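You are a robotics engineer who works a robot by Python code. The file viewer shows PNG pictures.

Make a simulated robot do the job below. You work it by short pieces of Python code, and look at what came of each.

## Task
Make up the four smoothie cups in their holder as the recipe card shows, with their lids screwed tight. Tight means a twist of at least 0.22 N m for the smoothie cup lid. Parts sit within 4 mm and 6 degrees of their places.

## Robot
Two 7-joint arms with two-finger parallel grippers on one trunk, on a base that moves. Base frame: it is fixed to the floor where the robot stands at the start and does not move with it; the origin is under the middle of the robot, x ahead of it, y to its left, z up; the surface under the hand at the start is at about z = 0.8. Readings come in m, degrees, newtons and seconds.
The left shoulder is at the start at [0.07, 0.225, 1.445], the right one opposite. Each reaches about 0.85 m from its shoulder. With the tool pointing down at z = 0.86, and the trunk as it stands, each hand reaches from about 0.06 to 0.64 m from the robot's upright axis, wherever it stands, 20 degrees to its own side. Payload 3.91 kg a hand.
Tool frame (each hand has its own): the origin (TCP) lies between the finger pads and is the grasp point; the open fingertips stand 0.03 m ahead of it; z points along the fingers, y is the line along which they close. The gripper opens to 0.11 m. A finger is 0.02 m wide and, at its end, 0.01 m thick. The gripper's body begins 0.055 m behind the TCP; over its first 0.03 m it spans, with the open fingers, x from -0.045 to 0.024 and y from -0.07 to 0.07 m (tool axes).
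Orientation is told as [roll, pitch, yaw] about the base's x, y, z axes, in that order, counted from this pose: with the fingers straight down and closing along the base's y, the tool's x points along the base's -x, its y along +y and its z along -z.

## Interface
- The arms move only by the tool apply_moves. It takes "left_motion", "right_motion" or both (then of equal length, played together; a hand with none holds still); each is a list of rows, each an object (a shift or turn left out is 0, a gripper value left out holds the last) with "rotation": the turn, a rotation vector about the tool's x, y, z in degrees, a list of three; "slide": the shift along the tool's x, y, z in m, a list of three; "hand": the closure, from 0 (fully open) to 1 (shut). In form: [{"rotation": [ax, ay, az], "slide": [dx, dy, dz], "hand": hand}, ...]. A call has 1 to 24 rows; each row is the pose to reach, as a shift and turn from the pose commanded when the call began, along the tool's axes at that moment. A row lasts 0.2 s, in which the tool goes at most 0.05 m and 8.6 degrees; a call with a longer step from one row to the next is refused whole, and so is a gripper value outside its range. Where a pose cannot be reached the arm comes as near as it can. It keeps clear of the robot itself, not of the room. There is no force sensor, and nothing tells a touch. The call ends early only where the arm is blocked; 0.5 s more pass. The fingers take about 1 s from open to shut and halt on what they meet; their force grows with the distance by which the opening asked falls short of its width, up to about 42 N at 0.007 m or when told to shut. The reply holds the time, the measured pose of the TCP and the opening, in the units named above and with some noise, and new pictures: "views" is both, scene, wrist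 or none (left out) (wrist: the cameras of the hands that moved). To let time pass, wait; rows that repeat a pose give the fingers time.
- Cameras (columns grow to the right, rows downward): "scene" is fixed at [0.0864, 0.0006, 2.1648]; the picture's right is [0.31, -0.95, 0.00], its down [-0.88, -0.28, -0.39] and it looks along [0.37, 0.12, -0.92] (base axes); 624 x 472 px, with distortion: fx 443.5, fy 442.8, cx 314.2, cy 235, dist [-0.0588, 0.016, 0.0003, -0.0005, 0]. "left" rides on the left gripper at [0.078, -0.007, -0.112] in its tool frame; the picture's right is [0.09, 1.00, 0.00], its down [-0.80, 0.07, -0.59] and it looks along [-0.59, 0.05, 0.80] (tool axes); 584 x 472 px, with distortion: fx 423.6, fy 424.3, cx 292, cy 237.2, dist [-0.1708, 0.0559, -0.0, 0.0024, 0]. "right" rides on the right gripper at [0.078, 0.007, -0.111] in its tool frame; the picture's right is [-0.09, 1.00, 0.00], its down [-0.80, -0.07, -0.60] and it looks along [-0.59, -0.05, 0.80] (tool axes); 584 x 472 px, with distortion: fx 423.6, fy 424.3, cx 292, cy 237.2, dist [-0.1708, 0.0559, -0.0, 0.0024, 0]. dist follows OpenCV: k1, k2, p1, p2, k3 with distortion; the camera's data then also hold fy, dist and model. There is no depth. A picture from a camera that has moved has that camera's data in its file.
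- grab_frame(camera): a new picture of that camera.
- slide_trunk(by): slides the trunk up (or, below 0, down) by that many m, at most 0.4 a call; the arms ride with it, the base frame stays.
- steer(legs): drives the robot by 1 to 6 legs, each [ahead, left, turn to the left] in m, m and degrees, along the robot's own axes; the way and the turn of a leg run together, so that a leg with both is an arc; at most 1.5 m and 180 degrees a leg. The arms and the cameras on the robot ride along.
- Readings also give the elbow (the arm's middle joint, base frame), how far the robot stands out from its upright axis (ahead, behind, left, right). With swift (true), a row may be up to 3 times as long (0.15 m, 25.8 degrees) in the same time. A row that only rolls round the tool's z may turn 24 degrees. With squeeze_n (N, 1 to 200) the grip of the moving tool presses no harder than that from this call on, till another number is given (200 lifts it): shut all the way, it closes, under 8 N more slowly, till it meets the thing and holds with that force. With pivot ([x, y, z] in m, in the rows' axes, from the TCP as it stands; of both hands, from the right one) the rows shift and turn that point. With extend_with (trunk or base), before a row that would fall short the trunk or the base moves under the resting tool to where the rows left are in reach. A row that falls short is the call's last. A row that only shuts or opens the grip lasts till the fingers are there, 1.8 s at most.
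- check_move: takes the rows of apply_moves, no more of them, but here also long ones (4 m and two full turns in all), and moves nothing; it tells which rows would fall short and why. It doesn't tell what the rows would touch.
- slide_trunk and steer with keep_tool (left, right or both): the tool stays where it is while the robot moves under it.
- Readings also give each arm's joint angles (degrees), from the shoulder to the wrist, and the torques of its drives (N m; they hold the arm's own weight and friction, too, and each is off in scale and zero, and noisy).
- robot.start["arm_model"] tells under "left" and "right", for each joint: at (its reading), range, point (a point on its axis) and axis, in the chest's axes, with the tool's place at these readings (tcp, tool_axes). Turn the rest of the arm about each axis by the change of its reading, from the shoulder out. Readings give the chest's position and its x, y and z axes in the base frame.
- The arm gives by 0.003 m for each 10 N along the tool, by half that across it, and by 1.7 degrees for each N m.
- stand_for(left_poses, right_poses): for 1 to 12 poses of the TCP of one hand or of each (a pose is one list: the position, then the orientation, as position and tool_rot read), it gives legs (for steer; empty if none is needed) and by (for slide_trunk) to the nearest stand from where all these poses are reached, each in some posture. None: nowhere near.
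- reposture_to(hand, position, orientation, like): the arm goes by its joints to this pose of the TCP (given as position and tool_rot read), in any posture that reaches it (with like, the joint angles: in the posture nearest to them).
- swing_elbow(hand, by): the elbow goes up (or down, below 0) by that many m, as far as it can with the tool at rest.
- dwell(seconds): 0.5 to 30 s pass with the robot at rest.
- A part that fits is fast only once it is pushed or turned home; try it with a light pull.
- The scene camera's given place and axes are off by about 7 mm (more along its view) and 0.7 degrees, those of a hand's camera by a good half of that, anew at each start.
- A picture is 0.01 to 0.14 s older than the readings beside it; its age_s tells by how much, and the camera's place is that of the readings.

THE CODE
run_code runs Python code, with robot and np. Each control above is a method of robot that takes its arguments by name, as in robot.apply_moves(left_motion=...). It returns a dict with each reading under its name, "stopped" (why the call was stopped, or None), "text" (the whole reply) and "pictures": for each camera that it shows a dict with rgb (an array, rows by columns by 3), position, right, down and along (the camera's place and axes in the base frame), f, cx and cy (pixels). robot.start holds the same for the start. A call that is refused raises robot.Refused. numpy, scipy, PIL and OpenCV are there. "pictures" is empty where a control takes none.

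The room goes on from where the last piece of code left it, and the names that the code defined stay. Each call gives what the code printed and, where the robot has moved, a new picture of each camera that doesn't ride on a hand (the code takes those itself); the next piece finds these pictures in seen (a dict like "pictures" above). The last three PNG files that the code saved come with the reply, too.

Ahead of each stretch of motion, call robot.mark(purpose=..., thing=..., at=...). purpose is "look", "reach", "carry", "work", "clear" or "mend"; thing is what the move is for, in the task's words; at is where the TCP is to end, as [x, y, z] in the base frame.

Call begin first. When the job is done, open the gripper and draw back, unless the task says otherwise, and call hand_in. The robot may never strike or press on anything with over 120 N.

Request:
begin()

```text
The code runs in /workdir/runs/start0.
time_s: 0.0
left_position: [0.4314, 0.2632, 1.0467]
left_tool_rot: [-0.2, 0.2, -0.1]
left_grip_width: 0.1099
left_joint angles: [54.3, 59.7, -70.9, 108.3, -82.4, -21.0, 133.9]
left_joint torques: [11.25, 4.41, 6.49, 3.3, 0.06, -0.07, -0.05]
left_elbow: [0.2079, 0.4742, 1.3513]
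right_position: [0.5223, -0.1496, 1.0256]
right_tool_rot: [-0.1, 0.1, -0.2]
right_grip_width: 0.11
right_joint angles: [10.8, -5.8, -2.2, 93.2, -23.5, -103.9, 26.2]
right_joint torques: [12.06, -1.49, 0.97, 6.95, 0.13, -0.18, -0.09]
right_elbow: [0.1448, -0.1942, 1.1558]
trunk travel left (down, up): [-0.94, 0.0]
robot x, y, heading: [0.0011, -0.0023, 0.3]
stands out: [0.573, 0.264, 0.55, 0.284]
chest position: [0.0387, 0.0009, 1.4464]
chest axes: [[0.9997, 0.0, -0.0261], [0.0, 1.0, -0.0011], [0.0261, 0.0011, 0.9997]]
at 0 s; pictures: scene
```

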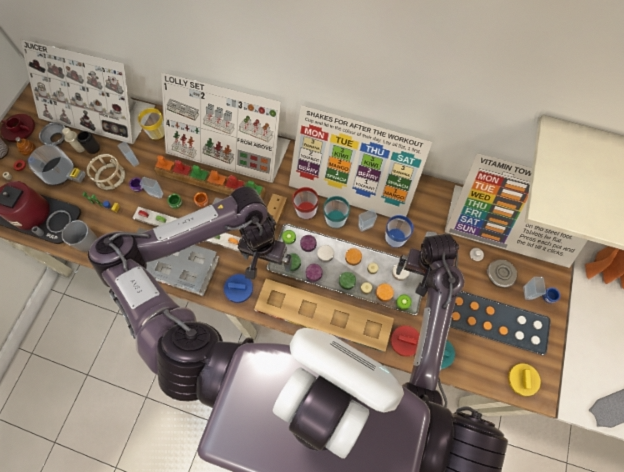

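```python
import cv2, json
from PIL import Image
print({k:(v if k not in('pictures','text') else None) for k,v in robot.start.items()})
def save(p,name,s=2,crop=None):
    im=p['rgb'] if isinstance(p,dict) else p
    if crop: im=im[crop[1]:crop[3],crop[0]:crop[2]]
    im=cv2.resize(im,None,fx=s,fy=s,interpolation=cv2.INTER_CUBIC)
    Image.fromarray(im).save(name)
sc=robot.grab_frame(camera='scene'); print(sc.keys()); sc=sc['pictures']['scene']
print({k:v for k,v in sc.items() if k!='rgb'})
L=robot.grab_frame(camera='left')['pictures']['left']
R=robot.grab_frame(camera='right')['pictures']['right']
save(sc,'sc.png',4,(200,90,560,410)); save(L,'l.png'); save(R,'r.png')
```

```text
{'stopped': None, 'text': None, 'time_s': 0.0, 'left_position': [0.4314, 0.2632, 1.0467], 'left_tool_rot': [-0.2, 0.2, -0.1], 'left_grip_width': 0.1099, 'left_joint angles': [54.3, 59.7, -70.9, 108.3, -82.4, -21.0, 133.9], 'left_joint torques': [11.25, 4.41, 6.49, 3.3, 0.06, -0.07, -0.05], 'left_elbow': [0.2079, 0.4742, 1.3513], 'right_position': [0.5223, -0.1496, 1.0256], 'right_tool_rot': [-0.1, 0.1, -0.2], 'right_grip_width': 0.11, 'right_joint angles': [10.8, -5.8, -2.2, 93.2, -23.5, -103.9, 26.2], 'right_joint torques': [12.06, -1.49, 0.97, 6.95, 0.13, -0.18, -0.09], 'right_elbow': [0.1448, -0.1942, 1.1558], 'trunk travel left (down, up)': [-0.94, 0.0], 'robot x, y, heading': [0.0011, -0.0023, 0.3], 'stands out': [0.573, 0.264, 0.55, 0.284], 'chest position': [0.0387, 0.0009, 1.4464], 'chest axes': [[0.9997, 0.0, -0.0261], [0.0, 1.0, -0.0011], [0.0261, 0.0011, 0.9997]], 'pictures': None, 'arm_model': {'left': {'at': [54.26, 59.72, -70.87, 108.3, -82.35, -21.02, 133.94], 'range': [[-66.0, 170.0], [-23.0, 147.0], [-147.0, 147.0], [2.0, 144.0], [-84.0, 84.0], [-115.0, 115.0], [-172.0, 172.0]],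 'point': [[0.0324, 0.1534, -0.0013], [0.0324, 0.2234, -0.0012], [0.0699, 0.3012, -0.0267], [0.1746, 0.473, -0.0899], [0.383, 0.2803, -0.1222], [0.3677, 0.2609, -0.1931], [0.3703, 0.2608, -0.248]], 'axis': [[0.0, -1.0, -0.0011], [0.5628, -0.0009, 0.8266], [-0.4168, -0.8639, 0.2829], [-0.2979, -0.1642, -0.9404], [-0.6654, -0.6707, 0.3279], [-0.7181, 0.6951, -0.0354], [-0.0481, 0.0012, 0.9988]], 'slides': [False, False, False, False, False, False, False], 'tcp': [0.3768, 0.2606, -0.3828], 'tool_axes': [[-0.9988, 0.0016, -0.0481], [0.0016, 1.0, -0.0011], [0.0481, -0.0012, -0.9988]]}, 'right': {'at': [10.77, -5.84, -2.16, 93.18, -23.46, -103.88, 26.2], 'range': [[-66.0, 170.0], [-23.0, 147.0], [-147.0, 147.0], [2.0, 144.0], [-84.0, 84.0], [-115.0, 115.0], [-172.0, 172.0]], 'point': [[0.0324, -0.1566, -0.0017], [0.0324, -0.2266, -0.0017], [0.0514, -0.2173, -0.0892], [0.1153, -0.195, -0.289], [0.3949, -0.1839, -0.2314], [0.4593, -0.1521, -0.21], [0.4622, -0.1521, -0.265]], 'axis': [[0.0, -1.0, -0.0011], [-0.9772, 0.0002, -0.2124], [0.2113, 0.1028, -0.972], [0.0585, -0.994, -0.0925], [0.2651, 0.1048, -0.9585], [0.4368, -0.8993, 0.0225], [0.0511, -0.0002, -0.9987]], 'slides': [False, False, False, False, False, False, False], 'tcp': [0.4691, -0.1521, -0.3998], 'tool_axes': [[-0.9987, 0.0046, -0.0511], [0.0046, 1.0, 0.0001], [0.0511, -0.0002, -0.9987]]}}}
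dict_keys(['stopped', 'text', 'taken', 'pictures'])
{'position': array([8.6400e-02, 6.0000e-04, 2.1648e+00]), 'right': array([ 0.3084, -0.9512,  0.    ]), 'down': array([-0.8755, -0.2839, -0.391 ]), 'along': array([ 0.3719,  0.1206, -0.9204]), 'f': 443.5, 'cx': 314.2, 'cy': 235.0, 'fy': 442.8, 'dist': array([-0.0588,  0.016 ,  0.0003, -0.0005,  0.    ]), 'model': 'radial', 'age_s': 0.122}
at 0 s; pictures: sc.png, l.png, r.png
```

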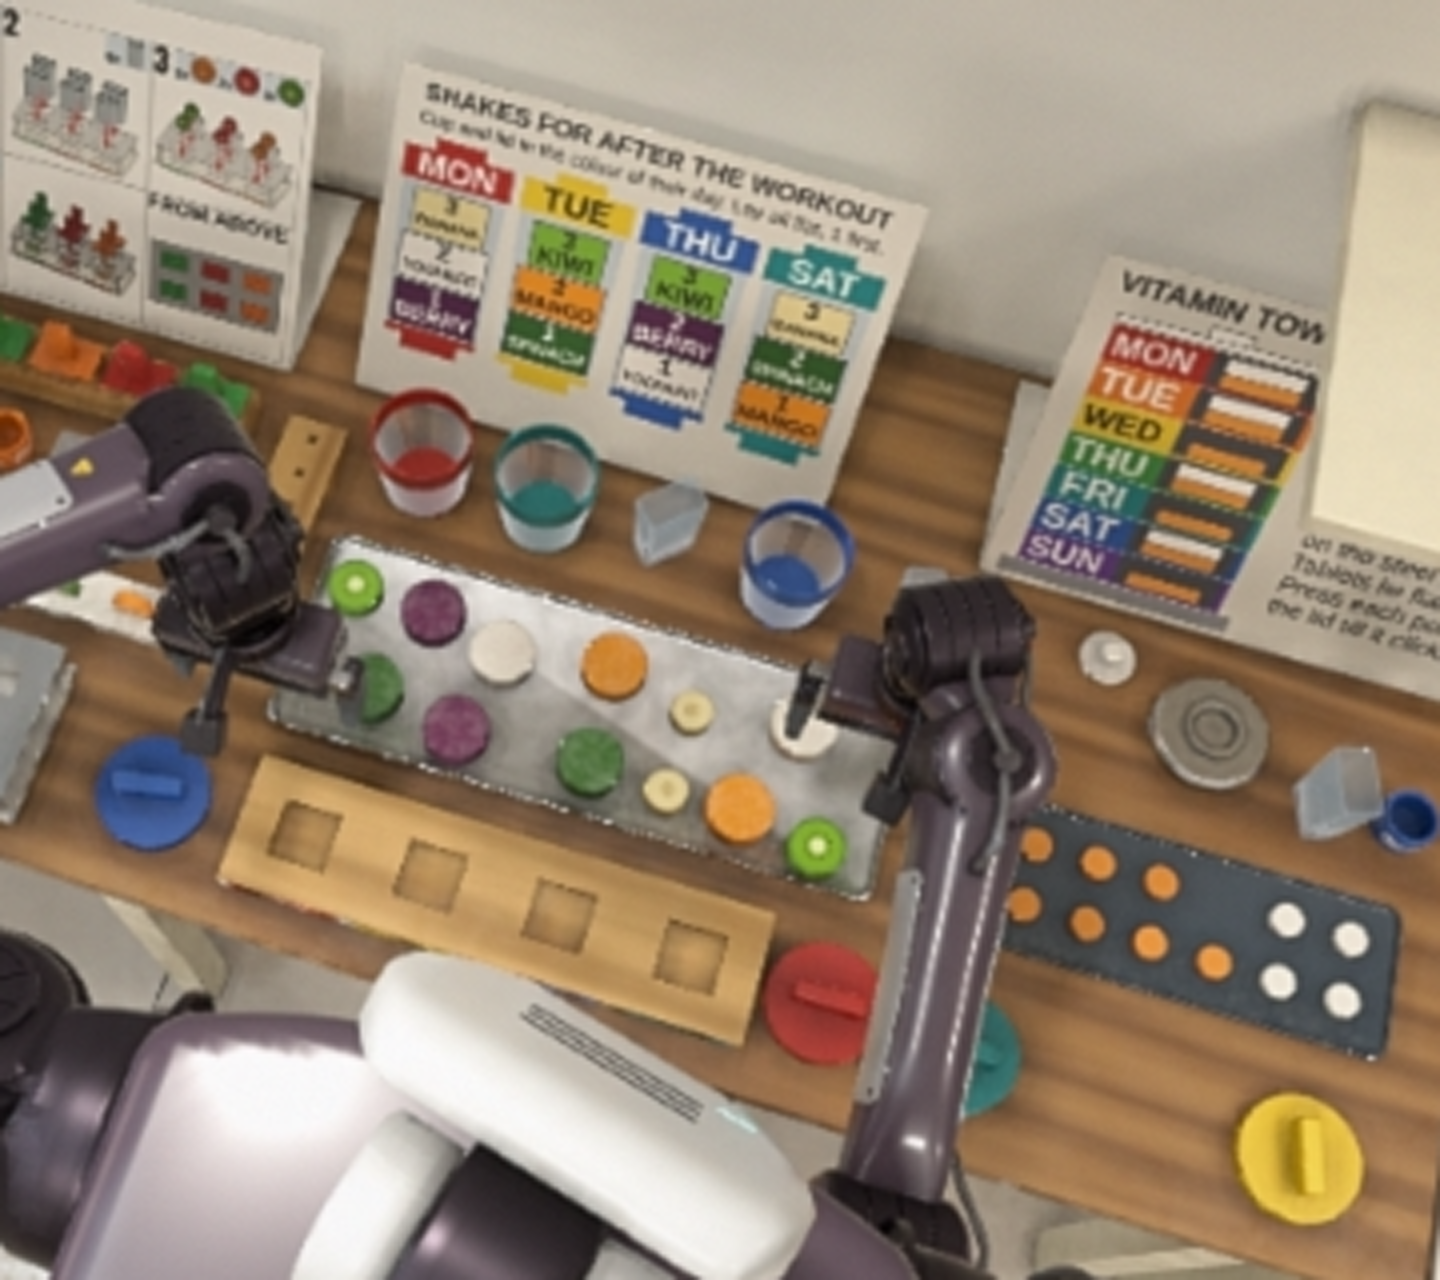

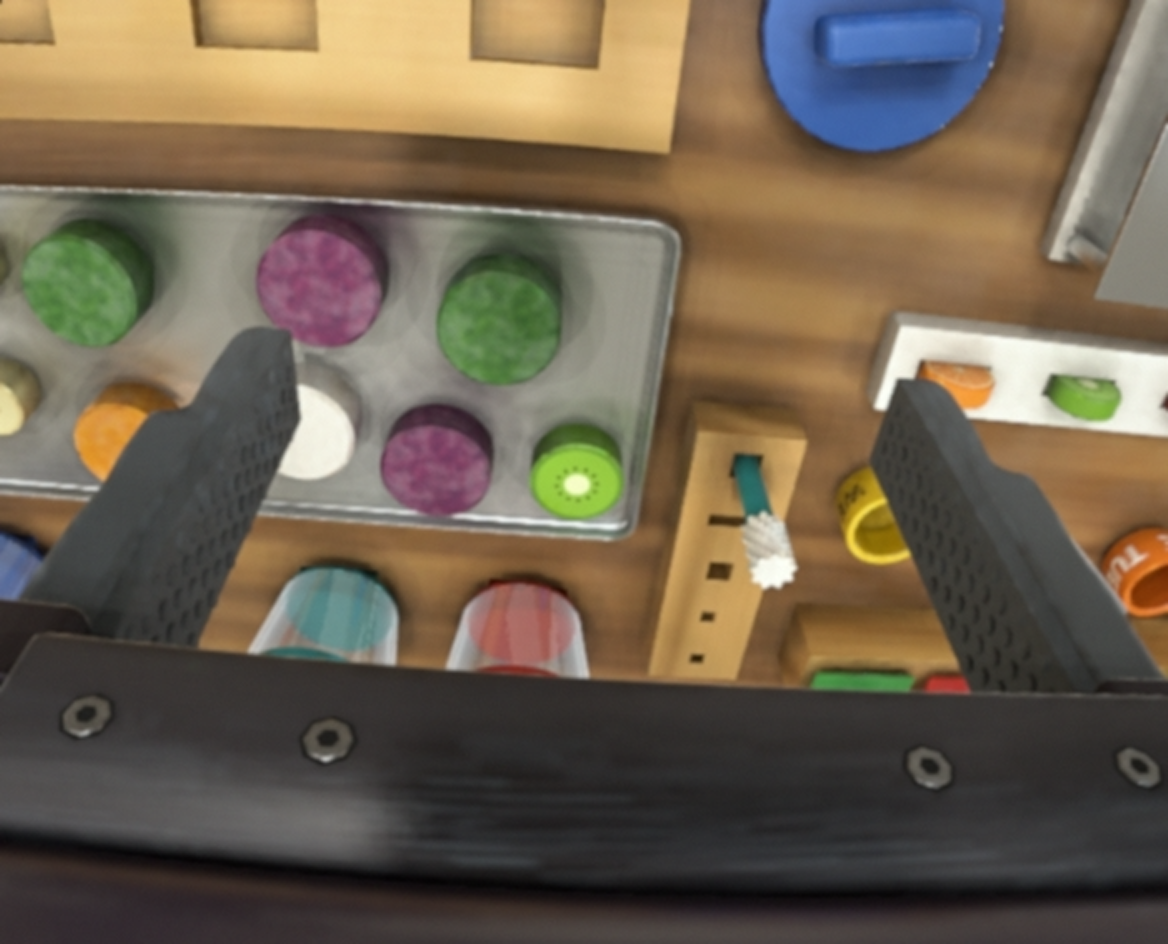

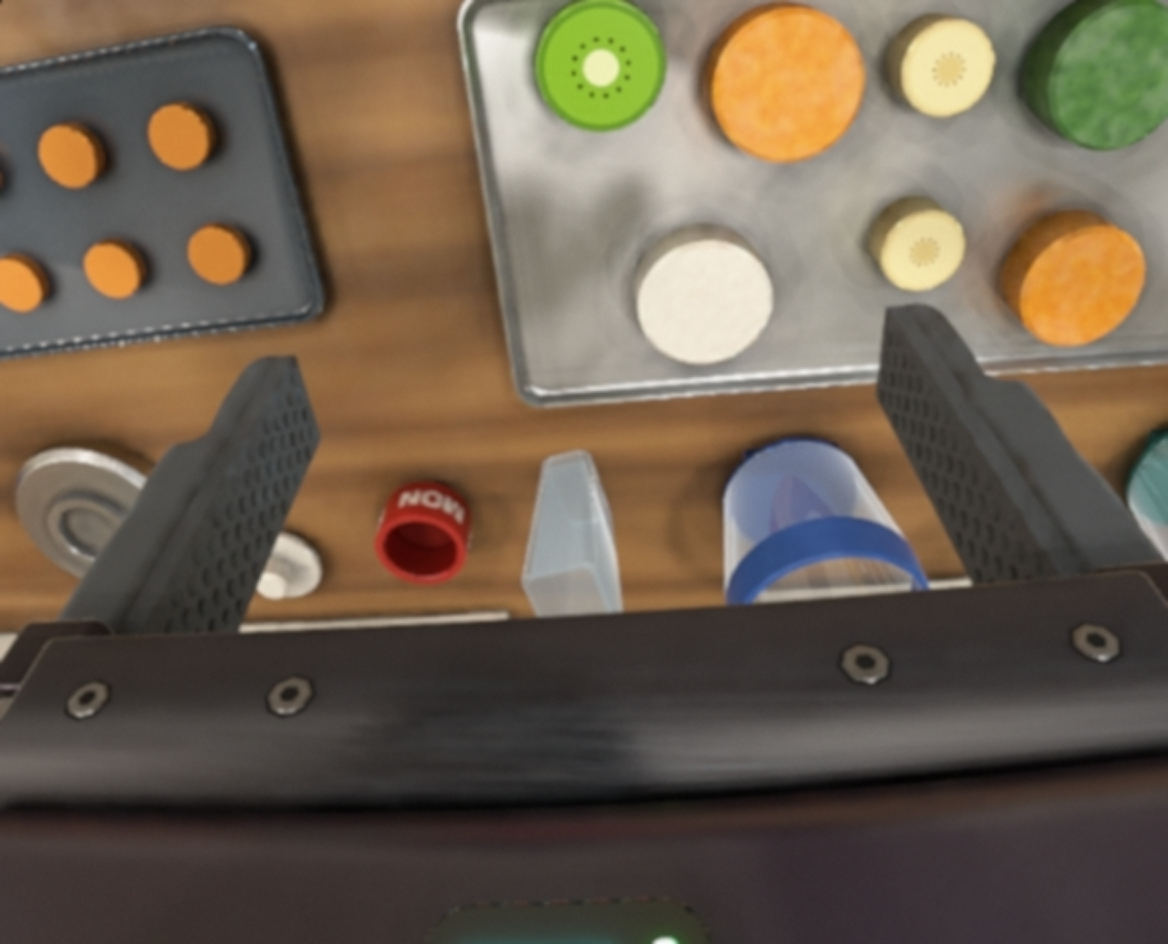

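```python
def avg(cam,n=8):
    ps=[robot.grab_frame(camera=cam)['pictures'][cam] for _ in range(n)]
    p=dict(ps[-1]); p['rgb']=np.mean([q['rgb'].astype(float) for q in ps],0).round().astype(np.uint8); return p
sc=avg('scene',12)
sc0=sc
save(sc,'a.png',9,(280,98,440,225)); save(sc,'b.png',4,(0,30,312,330)); save(sc,'c.png',7,(215,220,435,365))
```

```text
at 0 s; pictures: a.png, b.png, c.png
```

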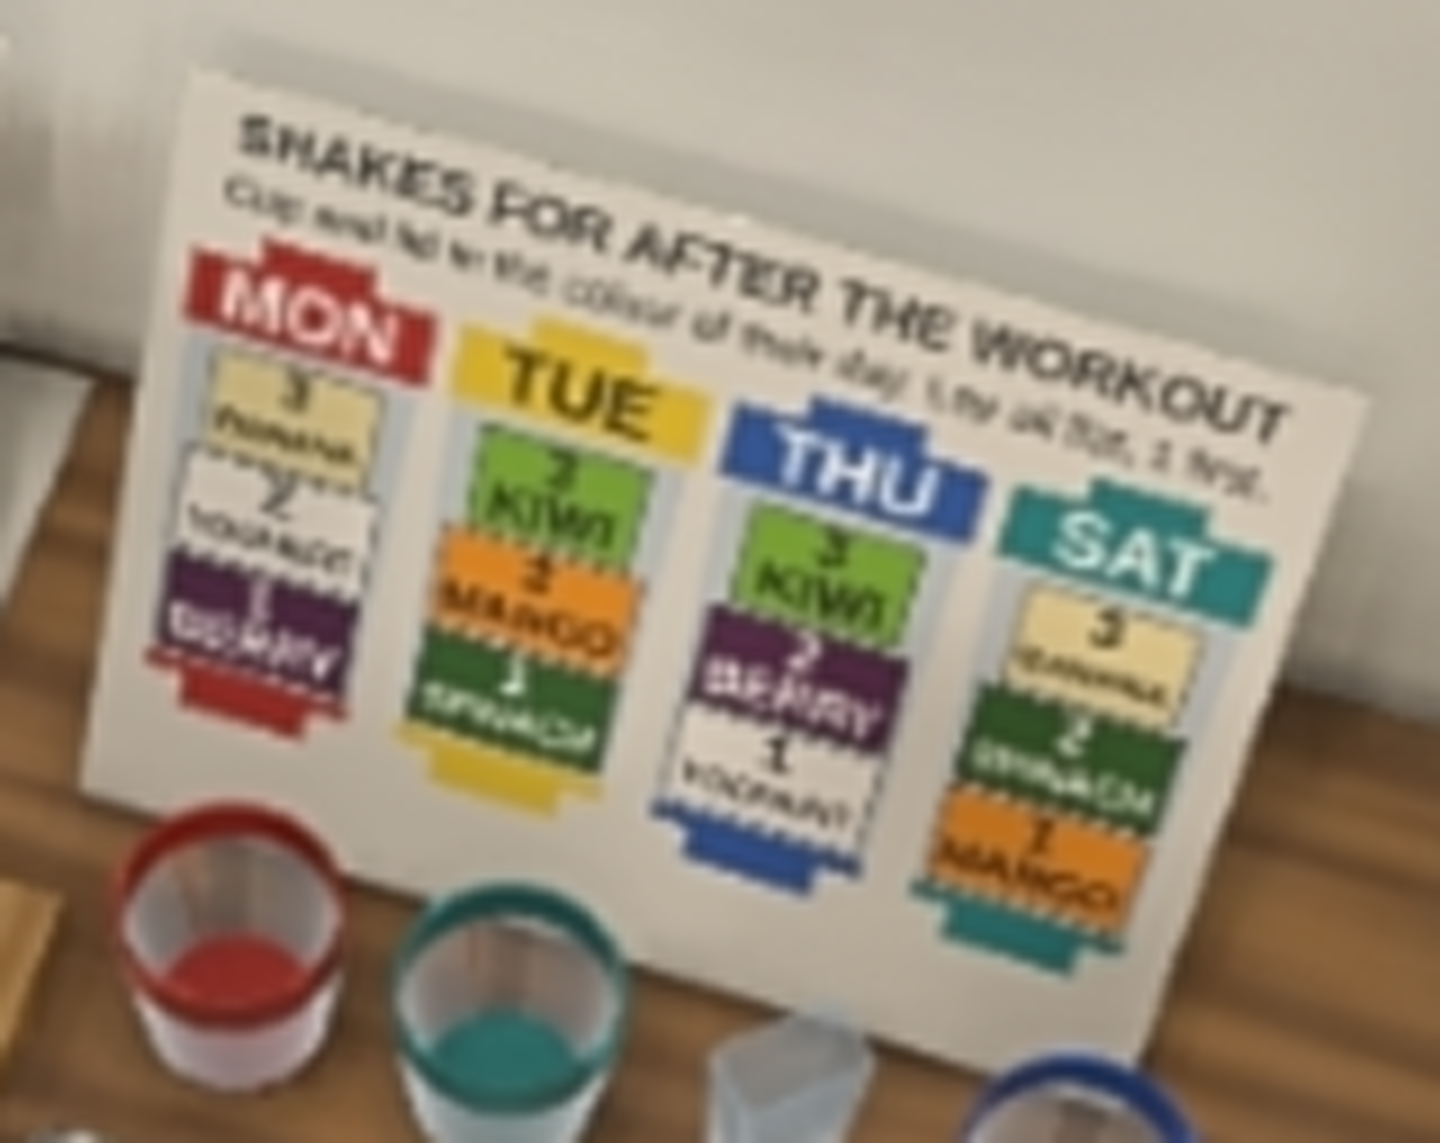

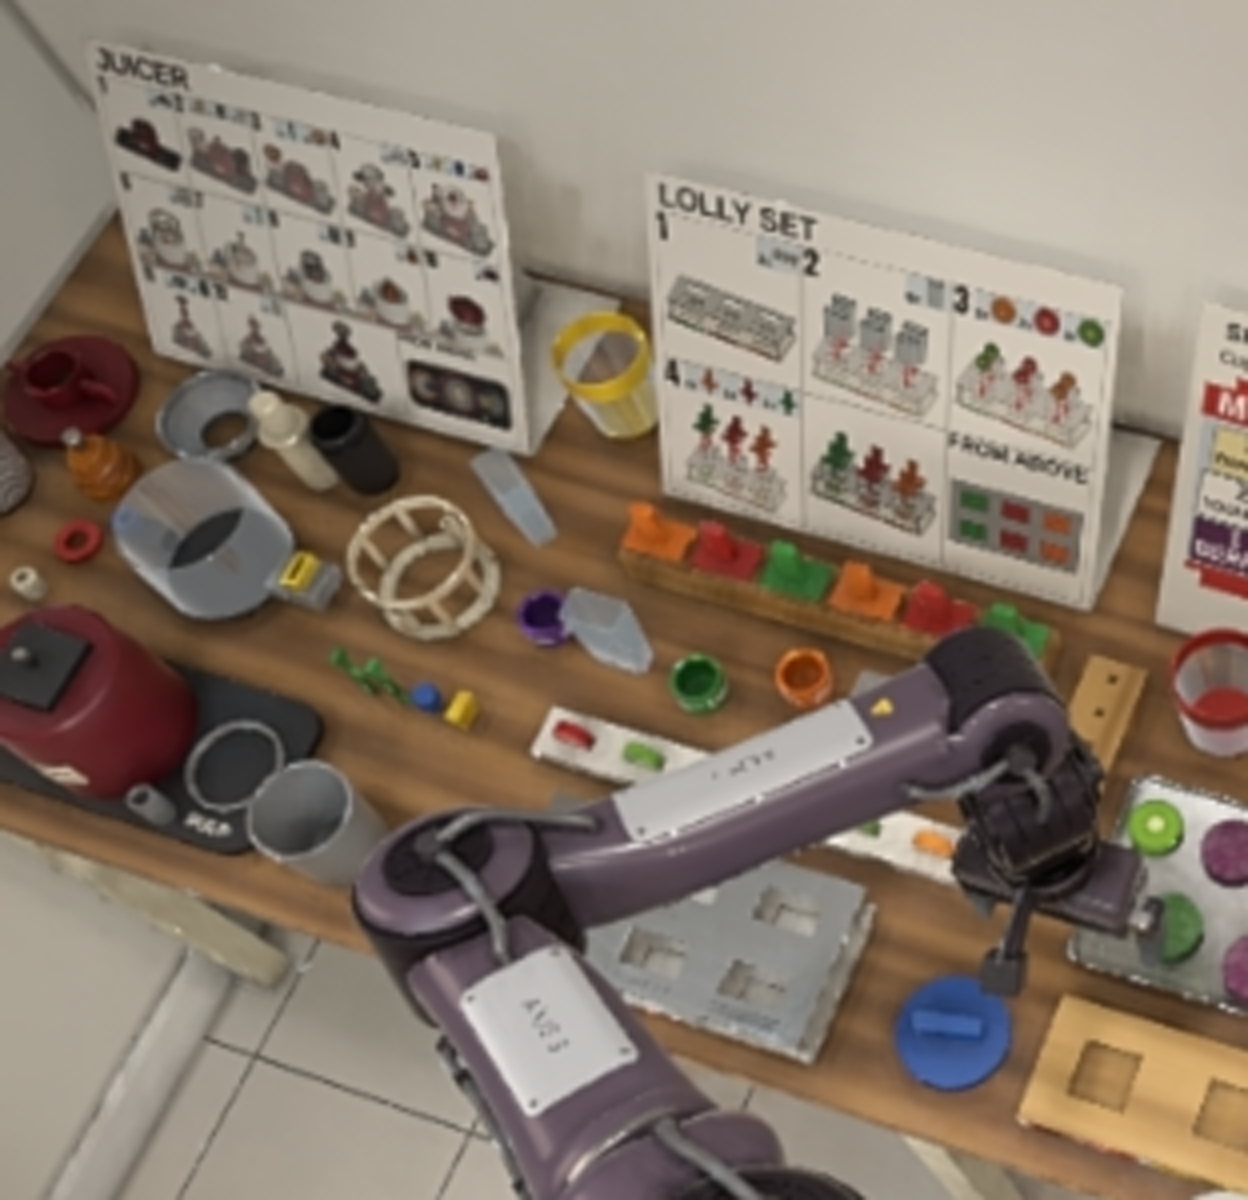

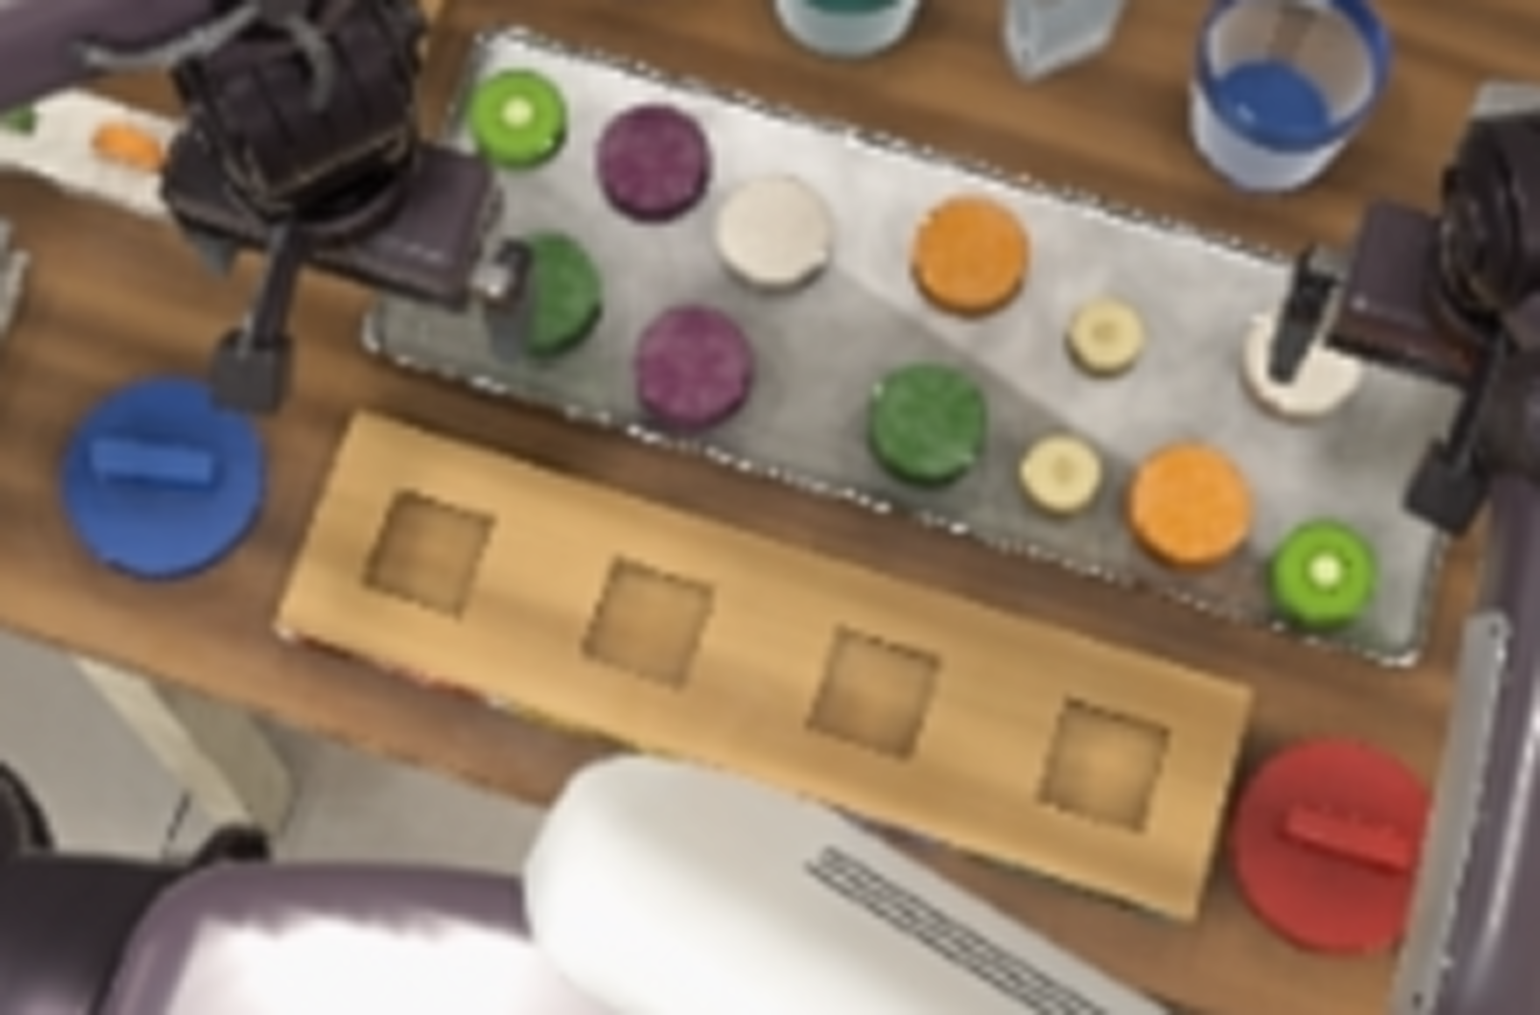

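```python
from scipy.spatial.transform import Rotation as Rot
from scipy.optimize import least_squares
np.set_printoptions(precision=4,suppress=True,linewidth=150)
L0=avg('left',6); R0=avg('right',6)
def K(p): return np.array([[p['f'],0,p['cx']],[0,p['fy'],p['cy']],[0,0,1.]])
def Rc(p): return np.array([p['right'],p['down'],p['along']]).T
def ray(p,uv):
    x=cv2.undistortPointsIter(np.array([[uv]],float),K(p),np.array(p['dist'],float),None,None,(3,50,1e-9))[0,0]
    d=Rc(p)@np.array([x[0],x[1],1.]); return np.array(p['position'],float),d/np.linalg.norm(d)
def onz(p,uv,z):
    o,d=ray(p,uv); return o+d*(z-o[2])/d[2]
def proj(p,X):
    X=np.atleast_2d(X).astype(float); c=(X-p['position'])@Rc(p)
    x=c[:,0]/c[:,2]; y=c[:,1]/c[:,2]; r2=x*x+y*y; k1,k2,p1,p2,k3=p['dist']
    f=1+k1*r2+k2*r2**2+k3*r2**3
    xd=x*f+2*p1*x*y+p2*(r2+2*x*x); yd=y*f+p1*(r2+2*y*y)+2*p2*x*y
    return np.c_[p['f']*xd+p['cx'],p['fy']*yd+p['cy']]
def tri(obs):
    A=np.zeros((3,3));b=np.zeros(3)
    for p,uv in obs:
        o,d=ray(p,uv); M=np.eye(3)-np.outer(d,d); A+=M; b+=M@o
    X=np.linalg.solve(A,b)
    return X,[np.round(proj(p,X)[0]-uv,1) for p,uv in obs]
def px(u,v,s,x0=0,y0=0): return ((u+.5)/s-.5+x0,(v+.5)/s-.5+y0)
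c=lambda u,v:px(u,v,7,215,220); h=lambda u,v:px(u,v,2)
print('kiwiL',tri([(sc,c(517,112)),(L0,h(577,484))]))
print('berry far',tri([(sc,c(653,158)),(L0,h(436,466))]))
print('berry near',tri([(sc,c(693,364)),(L0,h(319,287))]))
print('spin mid',tri([(sc,c(927,420)),(L0,h(82,288))]))
print('kiwiR',tri([(sc,c(1325,570)),(R0,h(601,68))]))
print('mango near',tri([(sc,c(1190,501)),(R0,h(787,83))]))
print('ban near',tri([(sc,c(1062,471)),(R0,h(948,68))]))
print('ban far',tri([(sc,c(1105,333)),(R0,h(923,250))]))
print('mango far',tri([(sc,c(971,252)),(R0,h(1081,283))]))
print('holder corner',tri([(sc,c(360,410)),(L0,h(669,153))]))
print('pocket1 corner',tri([(sc,c(402,490)),(L0,h(599,68))]))
print('pocket1 corner',tri([(sc,c(495,517)),(L0,h(470,58))]))
print('pocket2 corner',tri([(sc,c(619,557)),(L0,h(319,50))]))
print(L0['position'],R0['position'])
save(L0,'l.png',2.5);save(R0,'r.png',2.5);save(sc,'a.png',4,(340,200,624,440))
```

```text
kiwiL (array([0.6082, 0.2663, 0.8133]), [array([-1.9, -1.7]), array([-7.2, -4.4])])
berry far (array([0.6106, 0.1961, 0.8024]), [array([-1. , -1.7]), array([-4.2, -4.6])])
berry near (array([0.5202, 0.1435, 0.7932]), [array([-0., -1.]), array([-1. , -3.2])])
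spin mid (array([0.5216, 0.0315, 0.8076]), [array([ 0. , -0.5]), array([-0.4, -1.8])])
kiwiR (array([ 0.4858, -0.1462,  0.8864]), [array([-0.9, -1.3]), array([-6.4, -4.8])])
mango near (array([ 0.499 , -0.0881,  0.8738]), [array([-0. , -0.1]), array([-0.3, -0.8])])
ban near (array([ 0.5003, -0.0326,  0.8571]), [array([-0. , -0.1]), array([-0.2, -0.7])])
ban far (array([ 0.5654, -0.0338,  0.8564]), [array([-0.3,  0.6]), array([-0.3,  2.7])])
mango far (array([0.5859, 0.0339, 0.8493]), [array([-0.4,  0.8]), array([-0.6,  3.5])])
holder corner (array([0.5022, 0.3236, 0.5884]), [array([-0. ,  0.1]), array([-0. ,  0.2])])
pocket1 corner (array([0.4348, 0.267 , 0.7092]), [array([-0.9,  0.9]), array([-2.1,  3.8])])
pocket1 corner (array([0.4236, 0.21  , 0.7666]), [array([-0.4,  0.7]), array([-0.9,  2.8])])
pocket2 corner (array([0.4204, 0.1474, 0.7812]), [array([-0.3,  0.5]), array([-0.4,  2.1])])
[0.3545 0.2569 1.1585] [ 0.445  -0.1426  1.1376]
at 0 s; pictures: l.png, r.png, a.png
```

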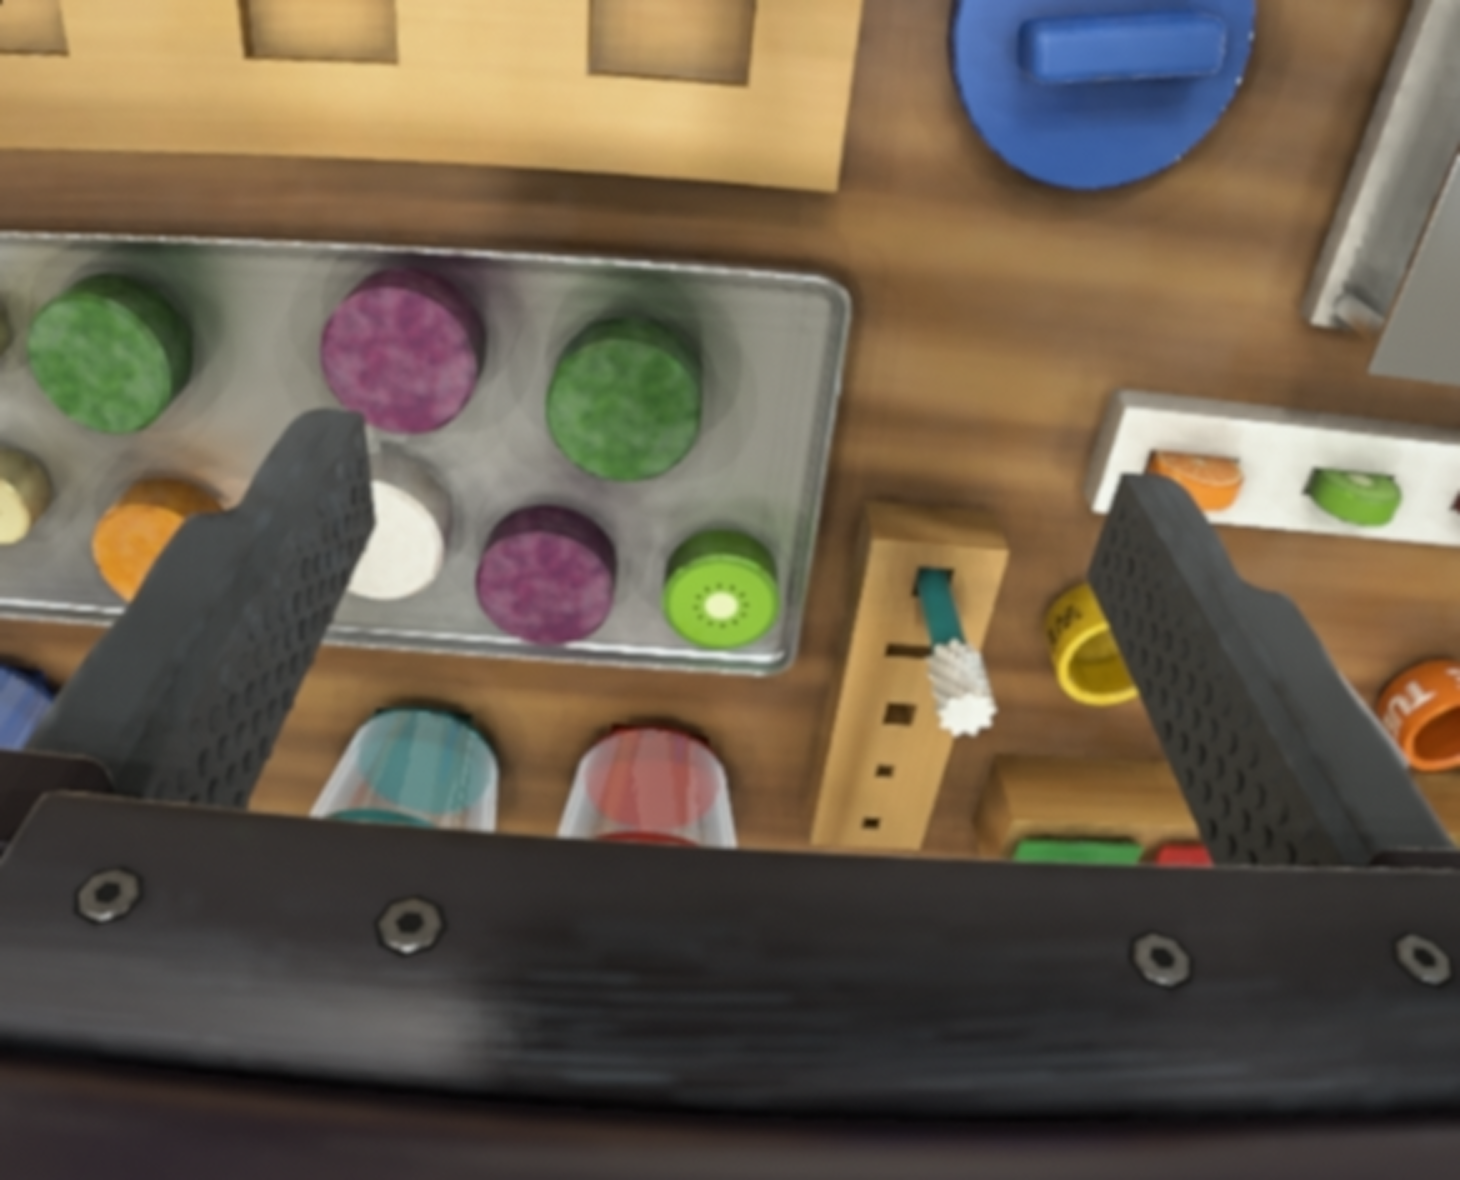

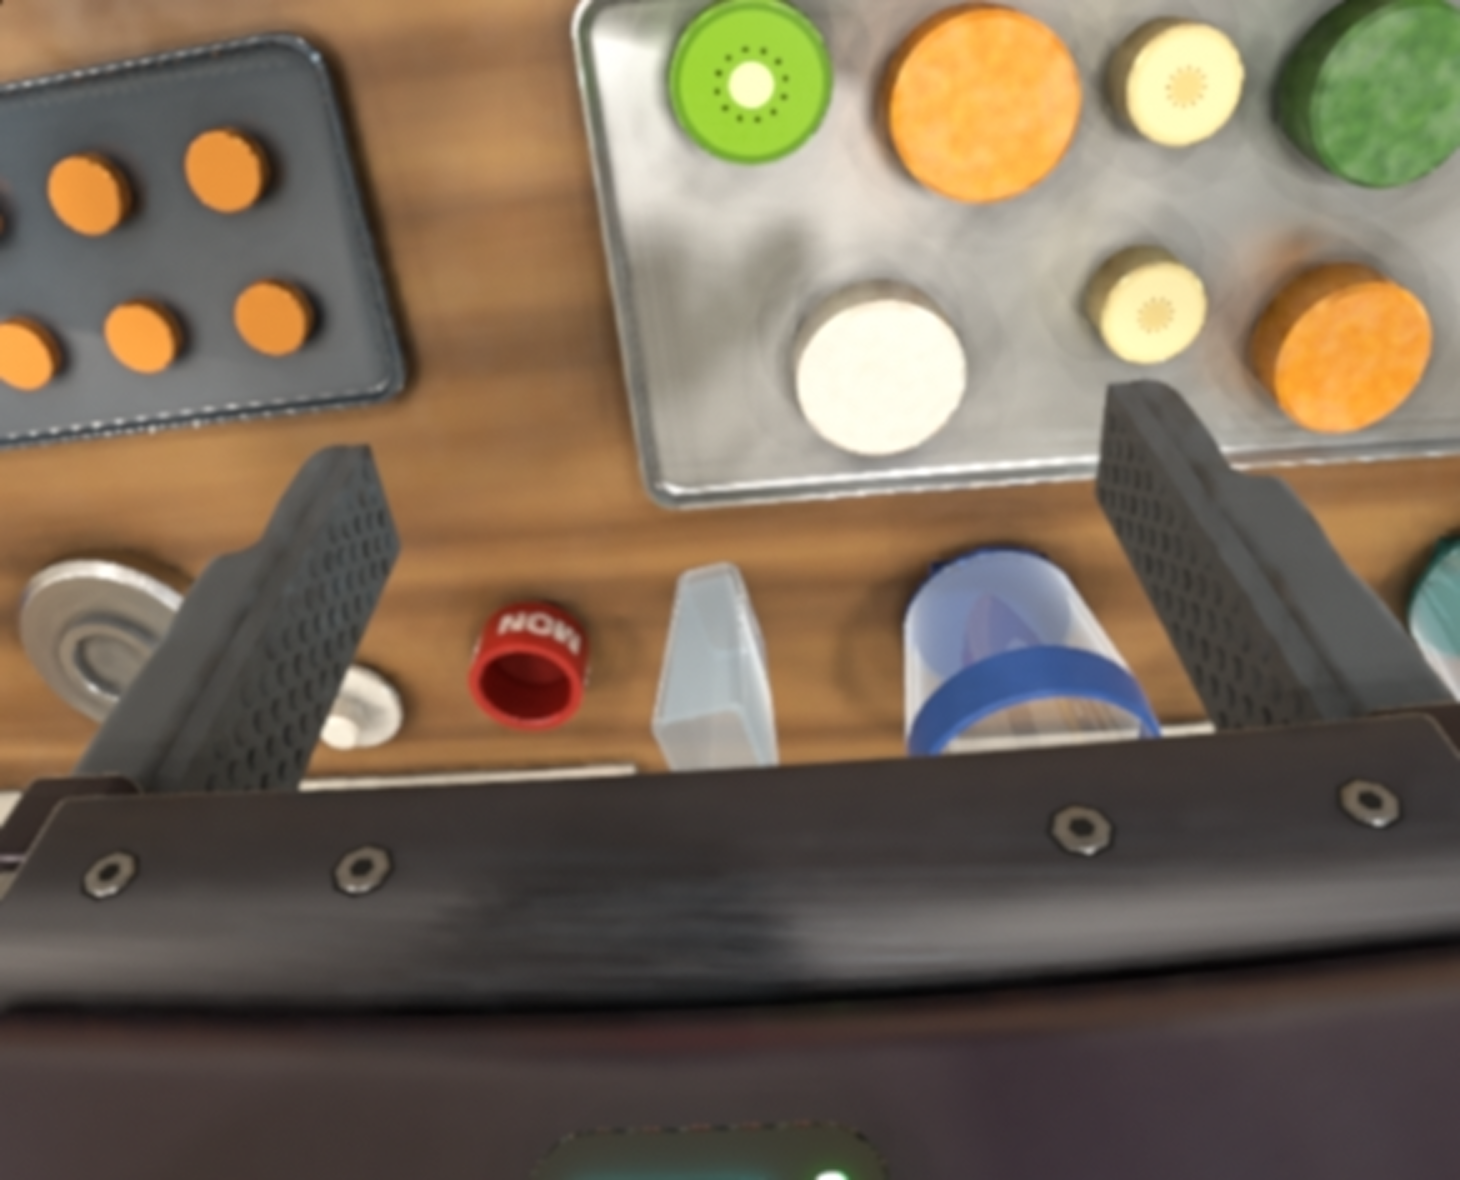

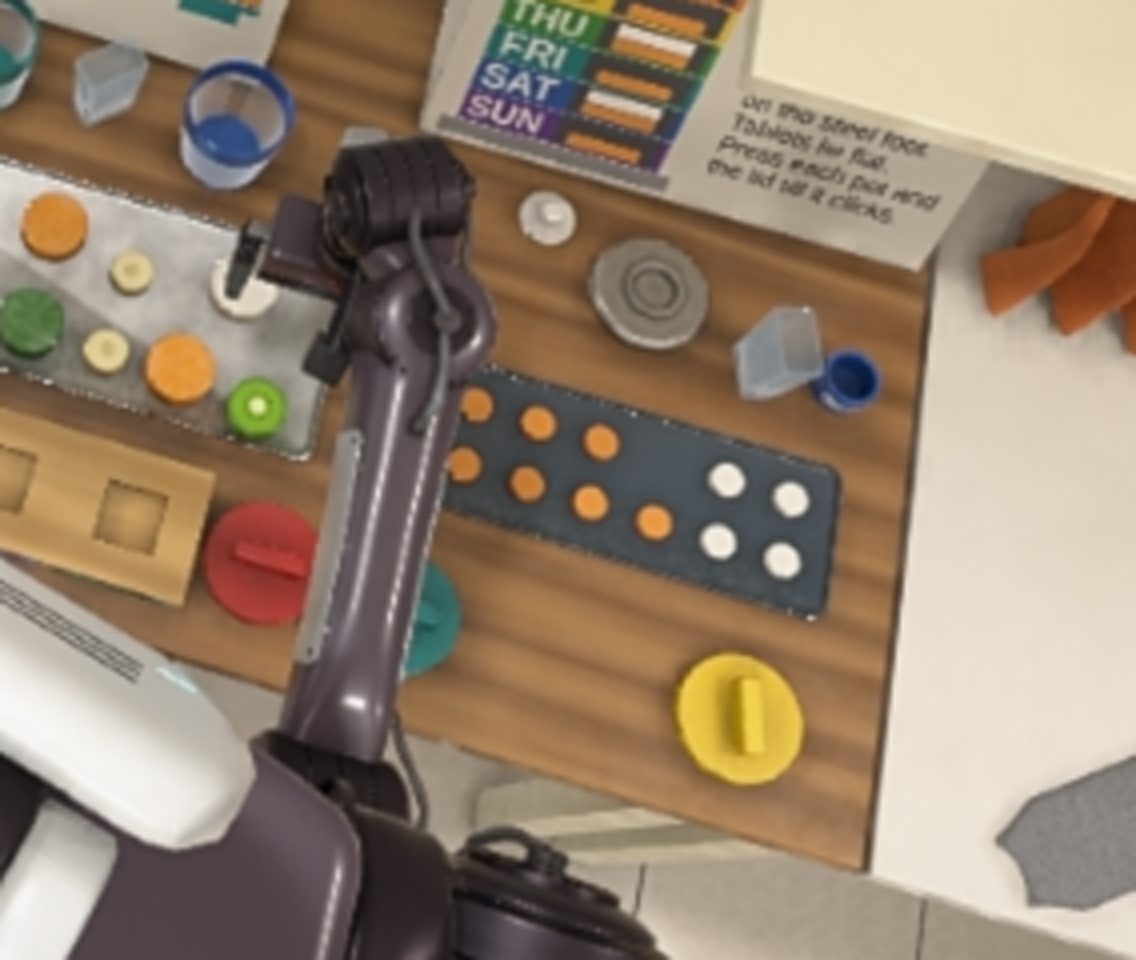

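```python
from scipy.ndimage import map_coordinates, gaussian_filter
def circ(C,r,a): return np.c_[C[0]+r*np.cos(a),C[1]+r*np.sin(a),np.full(len(a),C[2])]
def overlay(p,curves,name,s=3,crop=None,pts=None):
    im=p['rgb']; x0,y0=(crop[0],crop[1]) if crop else (0,0)
    if crop: im=im[crop[1]:crop[3],crop[0]:crop[2]]
    im=cv2.resize(im,None,fx=s,fy=s,interpolation=cv2.INTER_CUBIC).copy()
    for X in curves:
        uv=(proj(p,X)-[x0,y0]+.5)*s-.5
        cv2.polylines(im,[np.round(uv*16).astype(np.int32)],False,(0,255,255),1,cv2.LINE_AA,4)
    if pts is not None:
        for uv in pts:
            q=(np.array(uv)-[x0,y0]+.5)*s-.5; cv2.circle(im,tuple(np.round(q).astype(int).tolist()),2,(255,0,0),-1)
    if name: Image.fromarray(im).save(name)
    return im
A=np.linspace(0,2*np.pi,73)
h5=lambda u,v:px(u,v,2.5)
def fitc(obs,C0,r0,fixz=None):
    def res(x):
        z=x[2] if fixz is None else fixz
        out=[]
        for p,uvs in obs:
            for uv in uvs:
                X=onz(p,uv,z); out.append((np.hypot(X[0]-x[0],X[1]-x[1])-x[3])*1000)
        out.append((x[2]-z)*1000)
        return out
    s=least_squares(res,[*C0,r0],x_scale=1e-3); return s.x,np.round(np.std(s.fun),2)
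sL=[h5(*q) for q in [(29,350),(45,390),(75,420),(115,433),(150,420),(170,390),(170,350),(145,315),(100,295),(55,302)]]
sR=[h5(*q) for q in [(1310,100),(1320,140),(1345,175),(1380,186),(1420,178),(1452,155),(1320,55),(1355,15)]]
print(fitc([(L0,sL),(R0,sR)],(0.51,0.03,0.83),0.025))
mL=[h5(*q) for q in [(94,545),(104,578),(124,600),(105,517),(140,502),(180,508)]]
mR=[h5(*q) for q in [(1277,375),(1290,412),(1335,431),(1380,419),(1415,385),(1432,340),(1415,303),(1375,287),(1330,298),(1292,330)]]
print(fitc([(L0,mL),(R0,mR)],(0.59,0.03,0.83),0.025))
for nm,p,uv in [('kiwiL',L0,h5(720,605)),('kiwiR',R0,h5(751,84)),('banN',R0,h5(1185,86)),('banF',R0,h5(1155,314))]:
    print(nm,[onz(p,uv,z) for z in (.82,.83,.84)])
for nm,uv in [('kiwiL',c(517,112)),('kiwiR',c(1325,570)),('banN',c(1062,471)),('banF',c(1105,333))]:
    print(nm,[onz(sc,uv,z) for z in (.82,.83,.84)])
save(L0,'l.png',6,(90,250,330,360));save(R0,'r.png',7,(340,190,584,320))
```

```text
(array([0.5125, 0.0438, 0.8292, 0.0272]), np.float64(1.91))
(array([0.5956, 0.0467, 0.8311, 0.0263]), np.float64(1.64))
kiwiL [array([0.608 , 0.2731, 0.82  ]), array([0.6005, 0.2726, 0.83  ]), array([0.593 , 0.2721, 0.84  ])]
kiwiR [array([ 0.5  , -0.143,  0.82 ]), array([ 0.4982, -0.143 ,  0.83  ]), array([ 0.4965, -0.143 ,  0.84  ])]
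banN [array([ 0.5084, -0.0178,  0.82  ]), array([ 0.5064, -0.0218,  0.83  ]), array([ 0.5044, -0.0257,  0.84  ])]
banF [array([ 0.5791, -0.0193,  0.82  ]), array([ 0.5749, -0.0232,  0.83  ]), array([ 0.5706, -0.027 ,  0.84  ])]
kiwiL [array([0.6017, 0.2569, 0.82  ]), array([0.5978, 0.255 , 0.83  ]), array([0.594 , 0.2531, 0.84  ])]
kiwiR [array([ 0.5034, -0.1573,  0.82  ]), array([ 0.5003, -0.1561,  0.83  ]), array([ 0.4972, -0.1549,  0.84  ])]
banN [array([ 0.5116, -0.0337,  0.82  ]), array([ 0.5084, -0.0334,  0.83  ]), array([ 0.5052, -0.0331,  0.84  ])]
banF [array([ 0.5808, -0.035 ,  0.82  ]), array([ 0.5771, -0.0347,  0.83  ]), array([ 0.5734, -0.0345,  0.84  ])]
at 0 s; pictures: l.png, r.png
```

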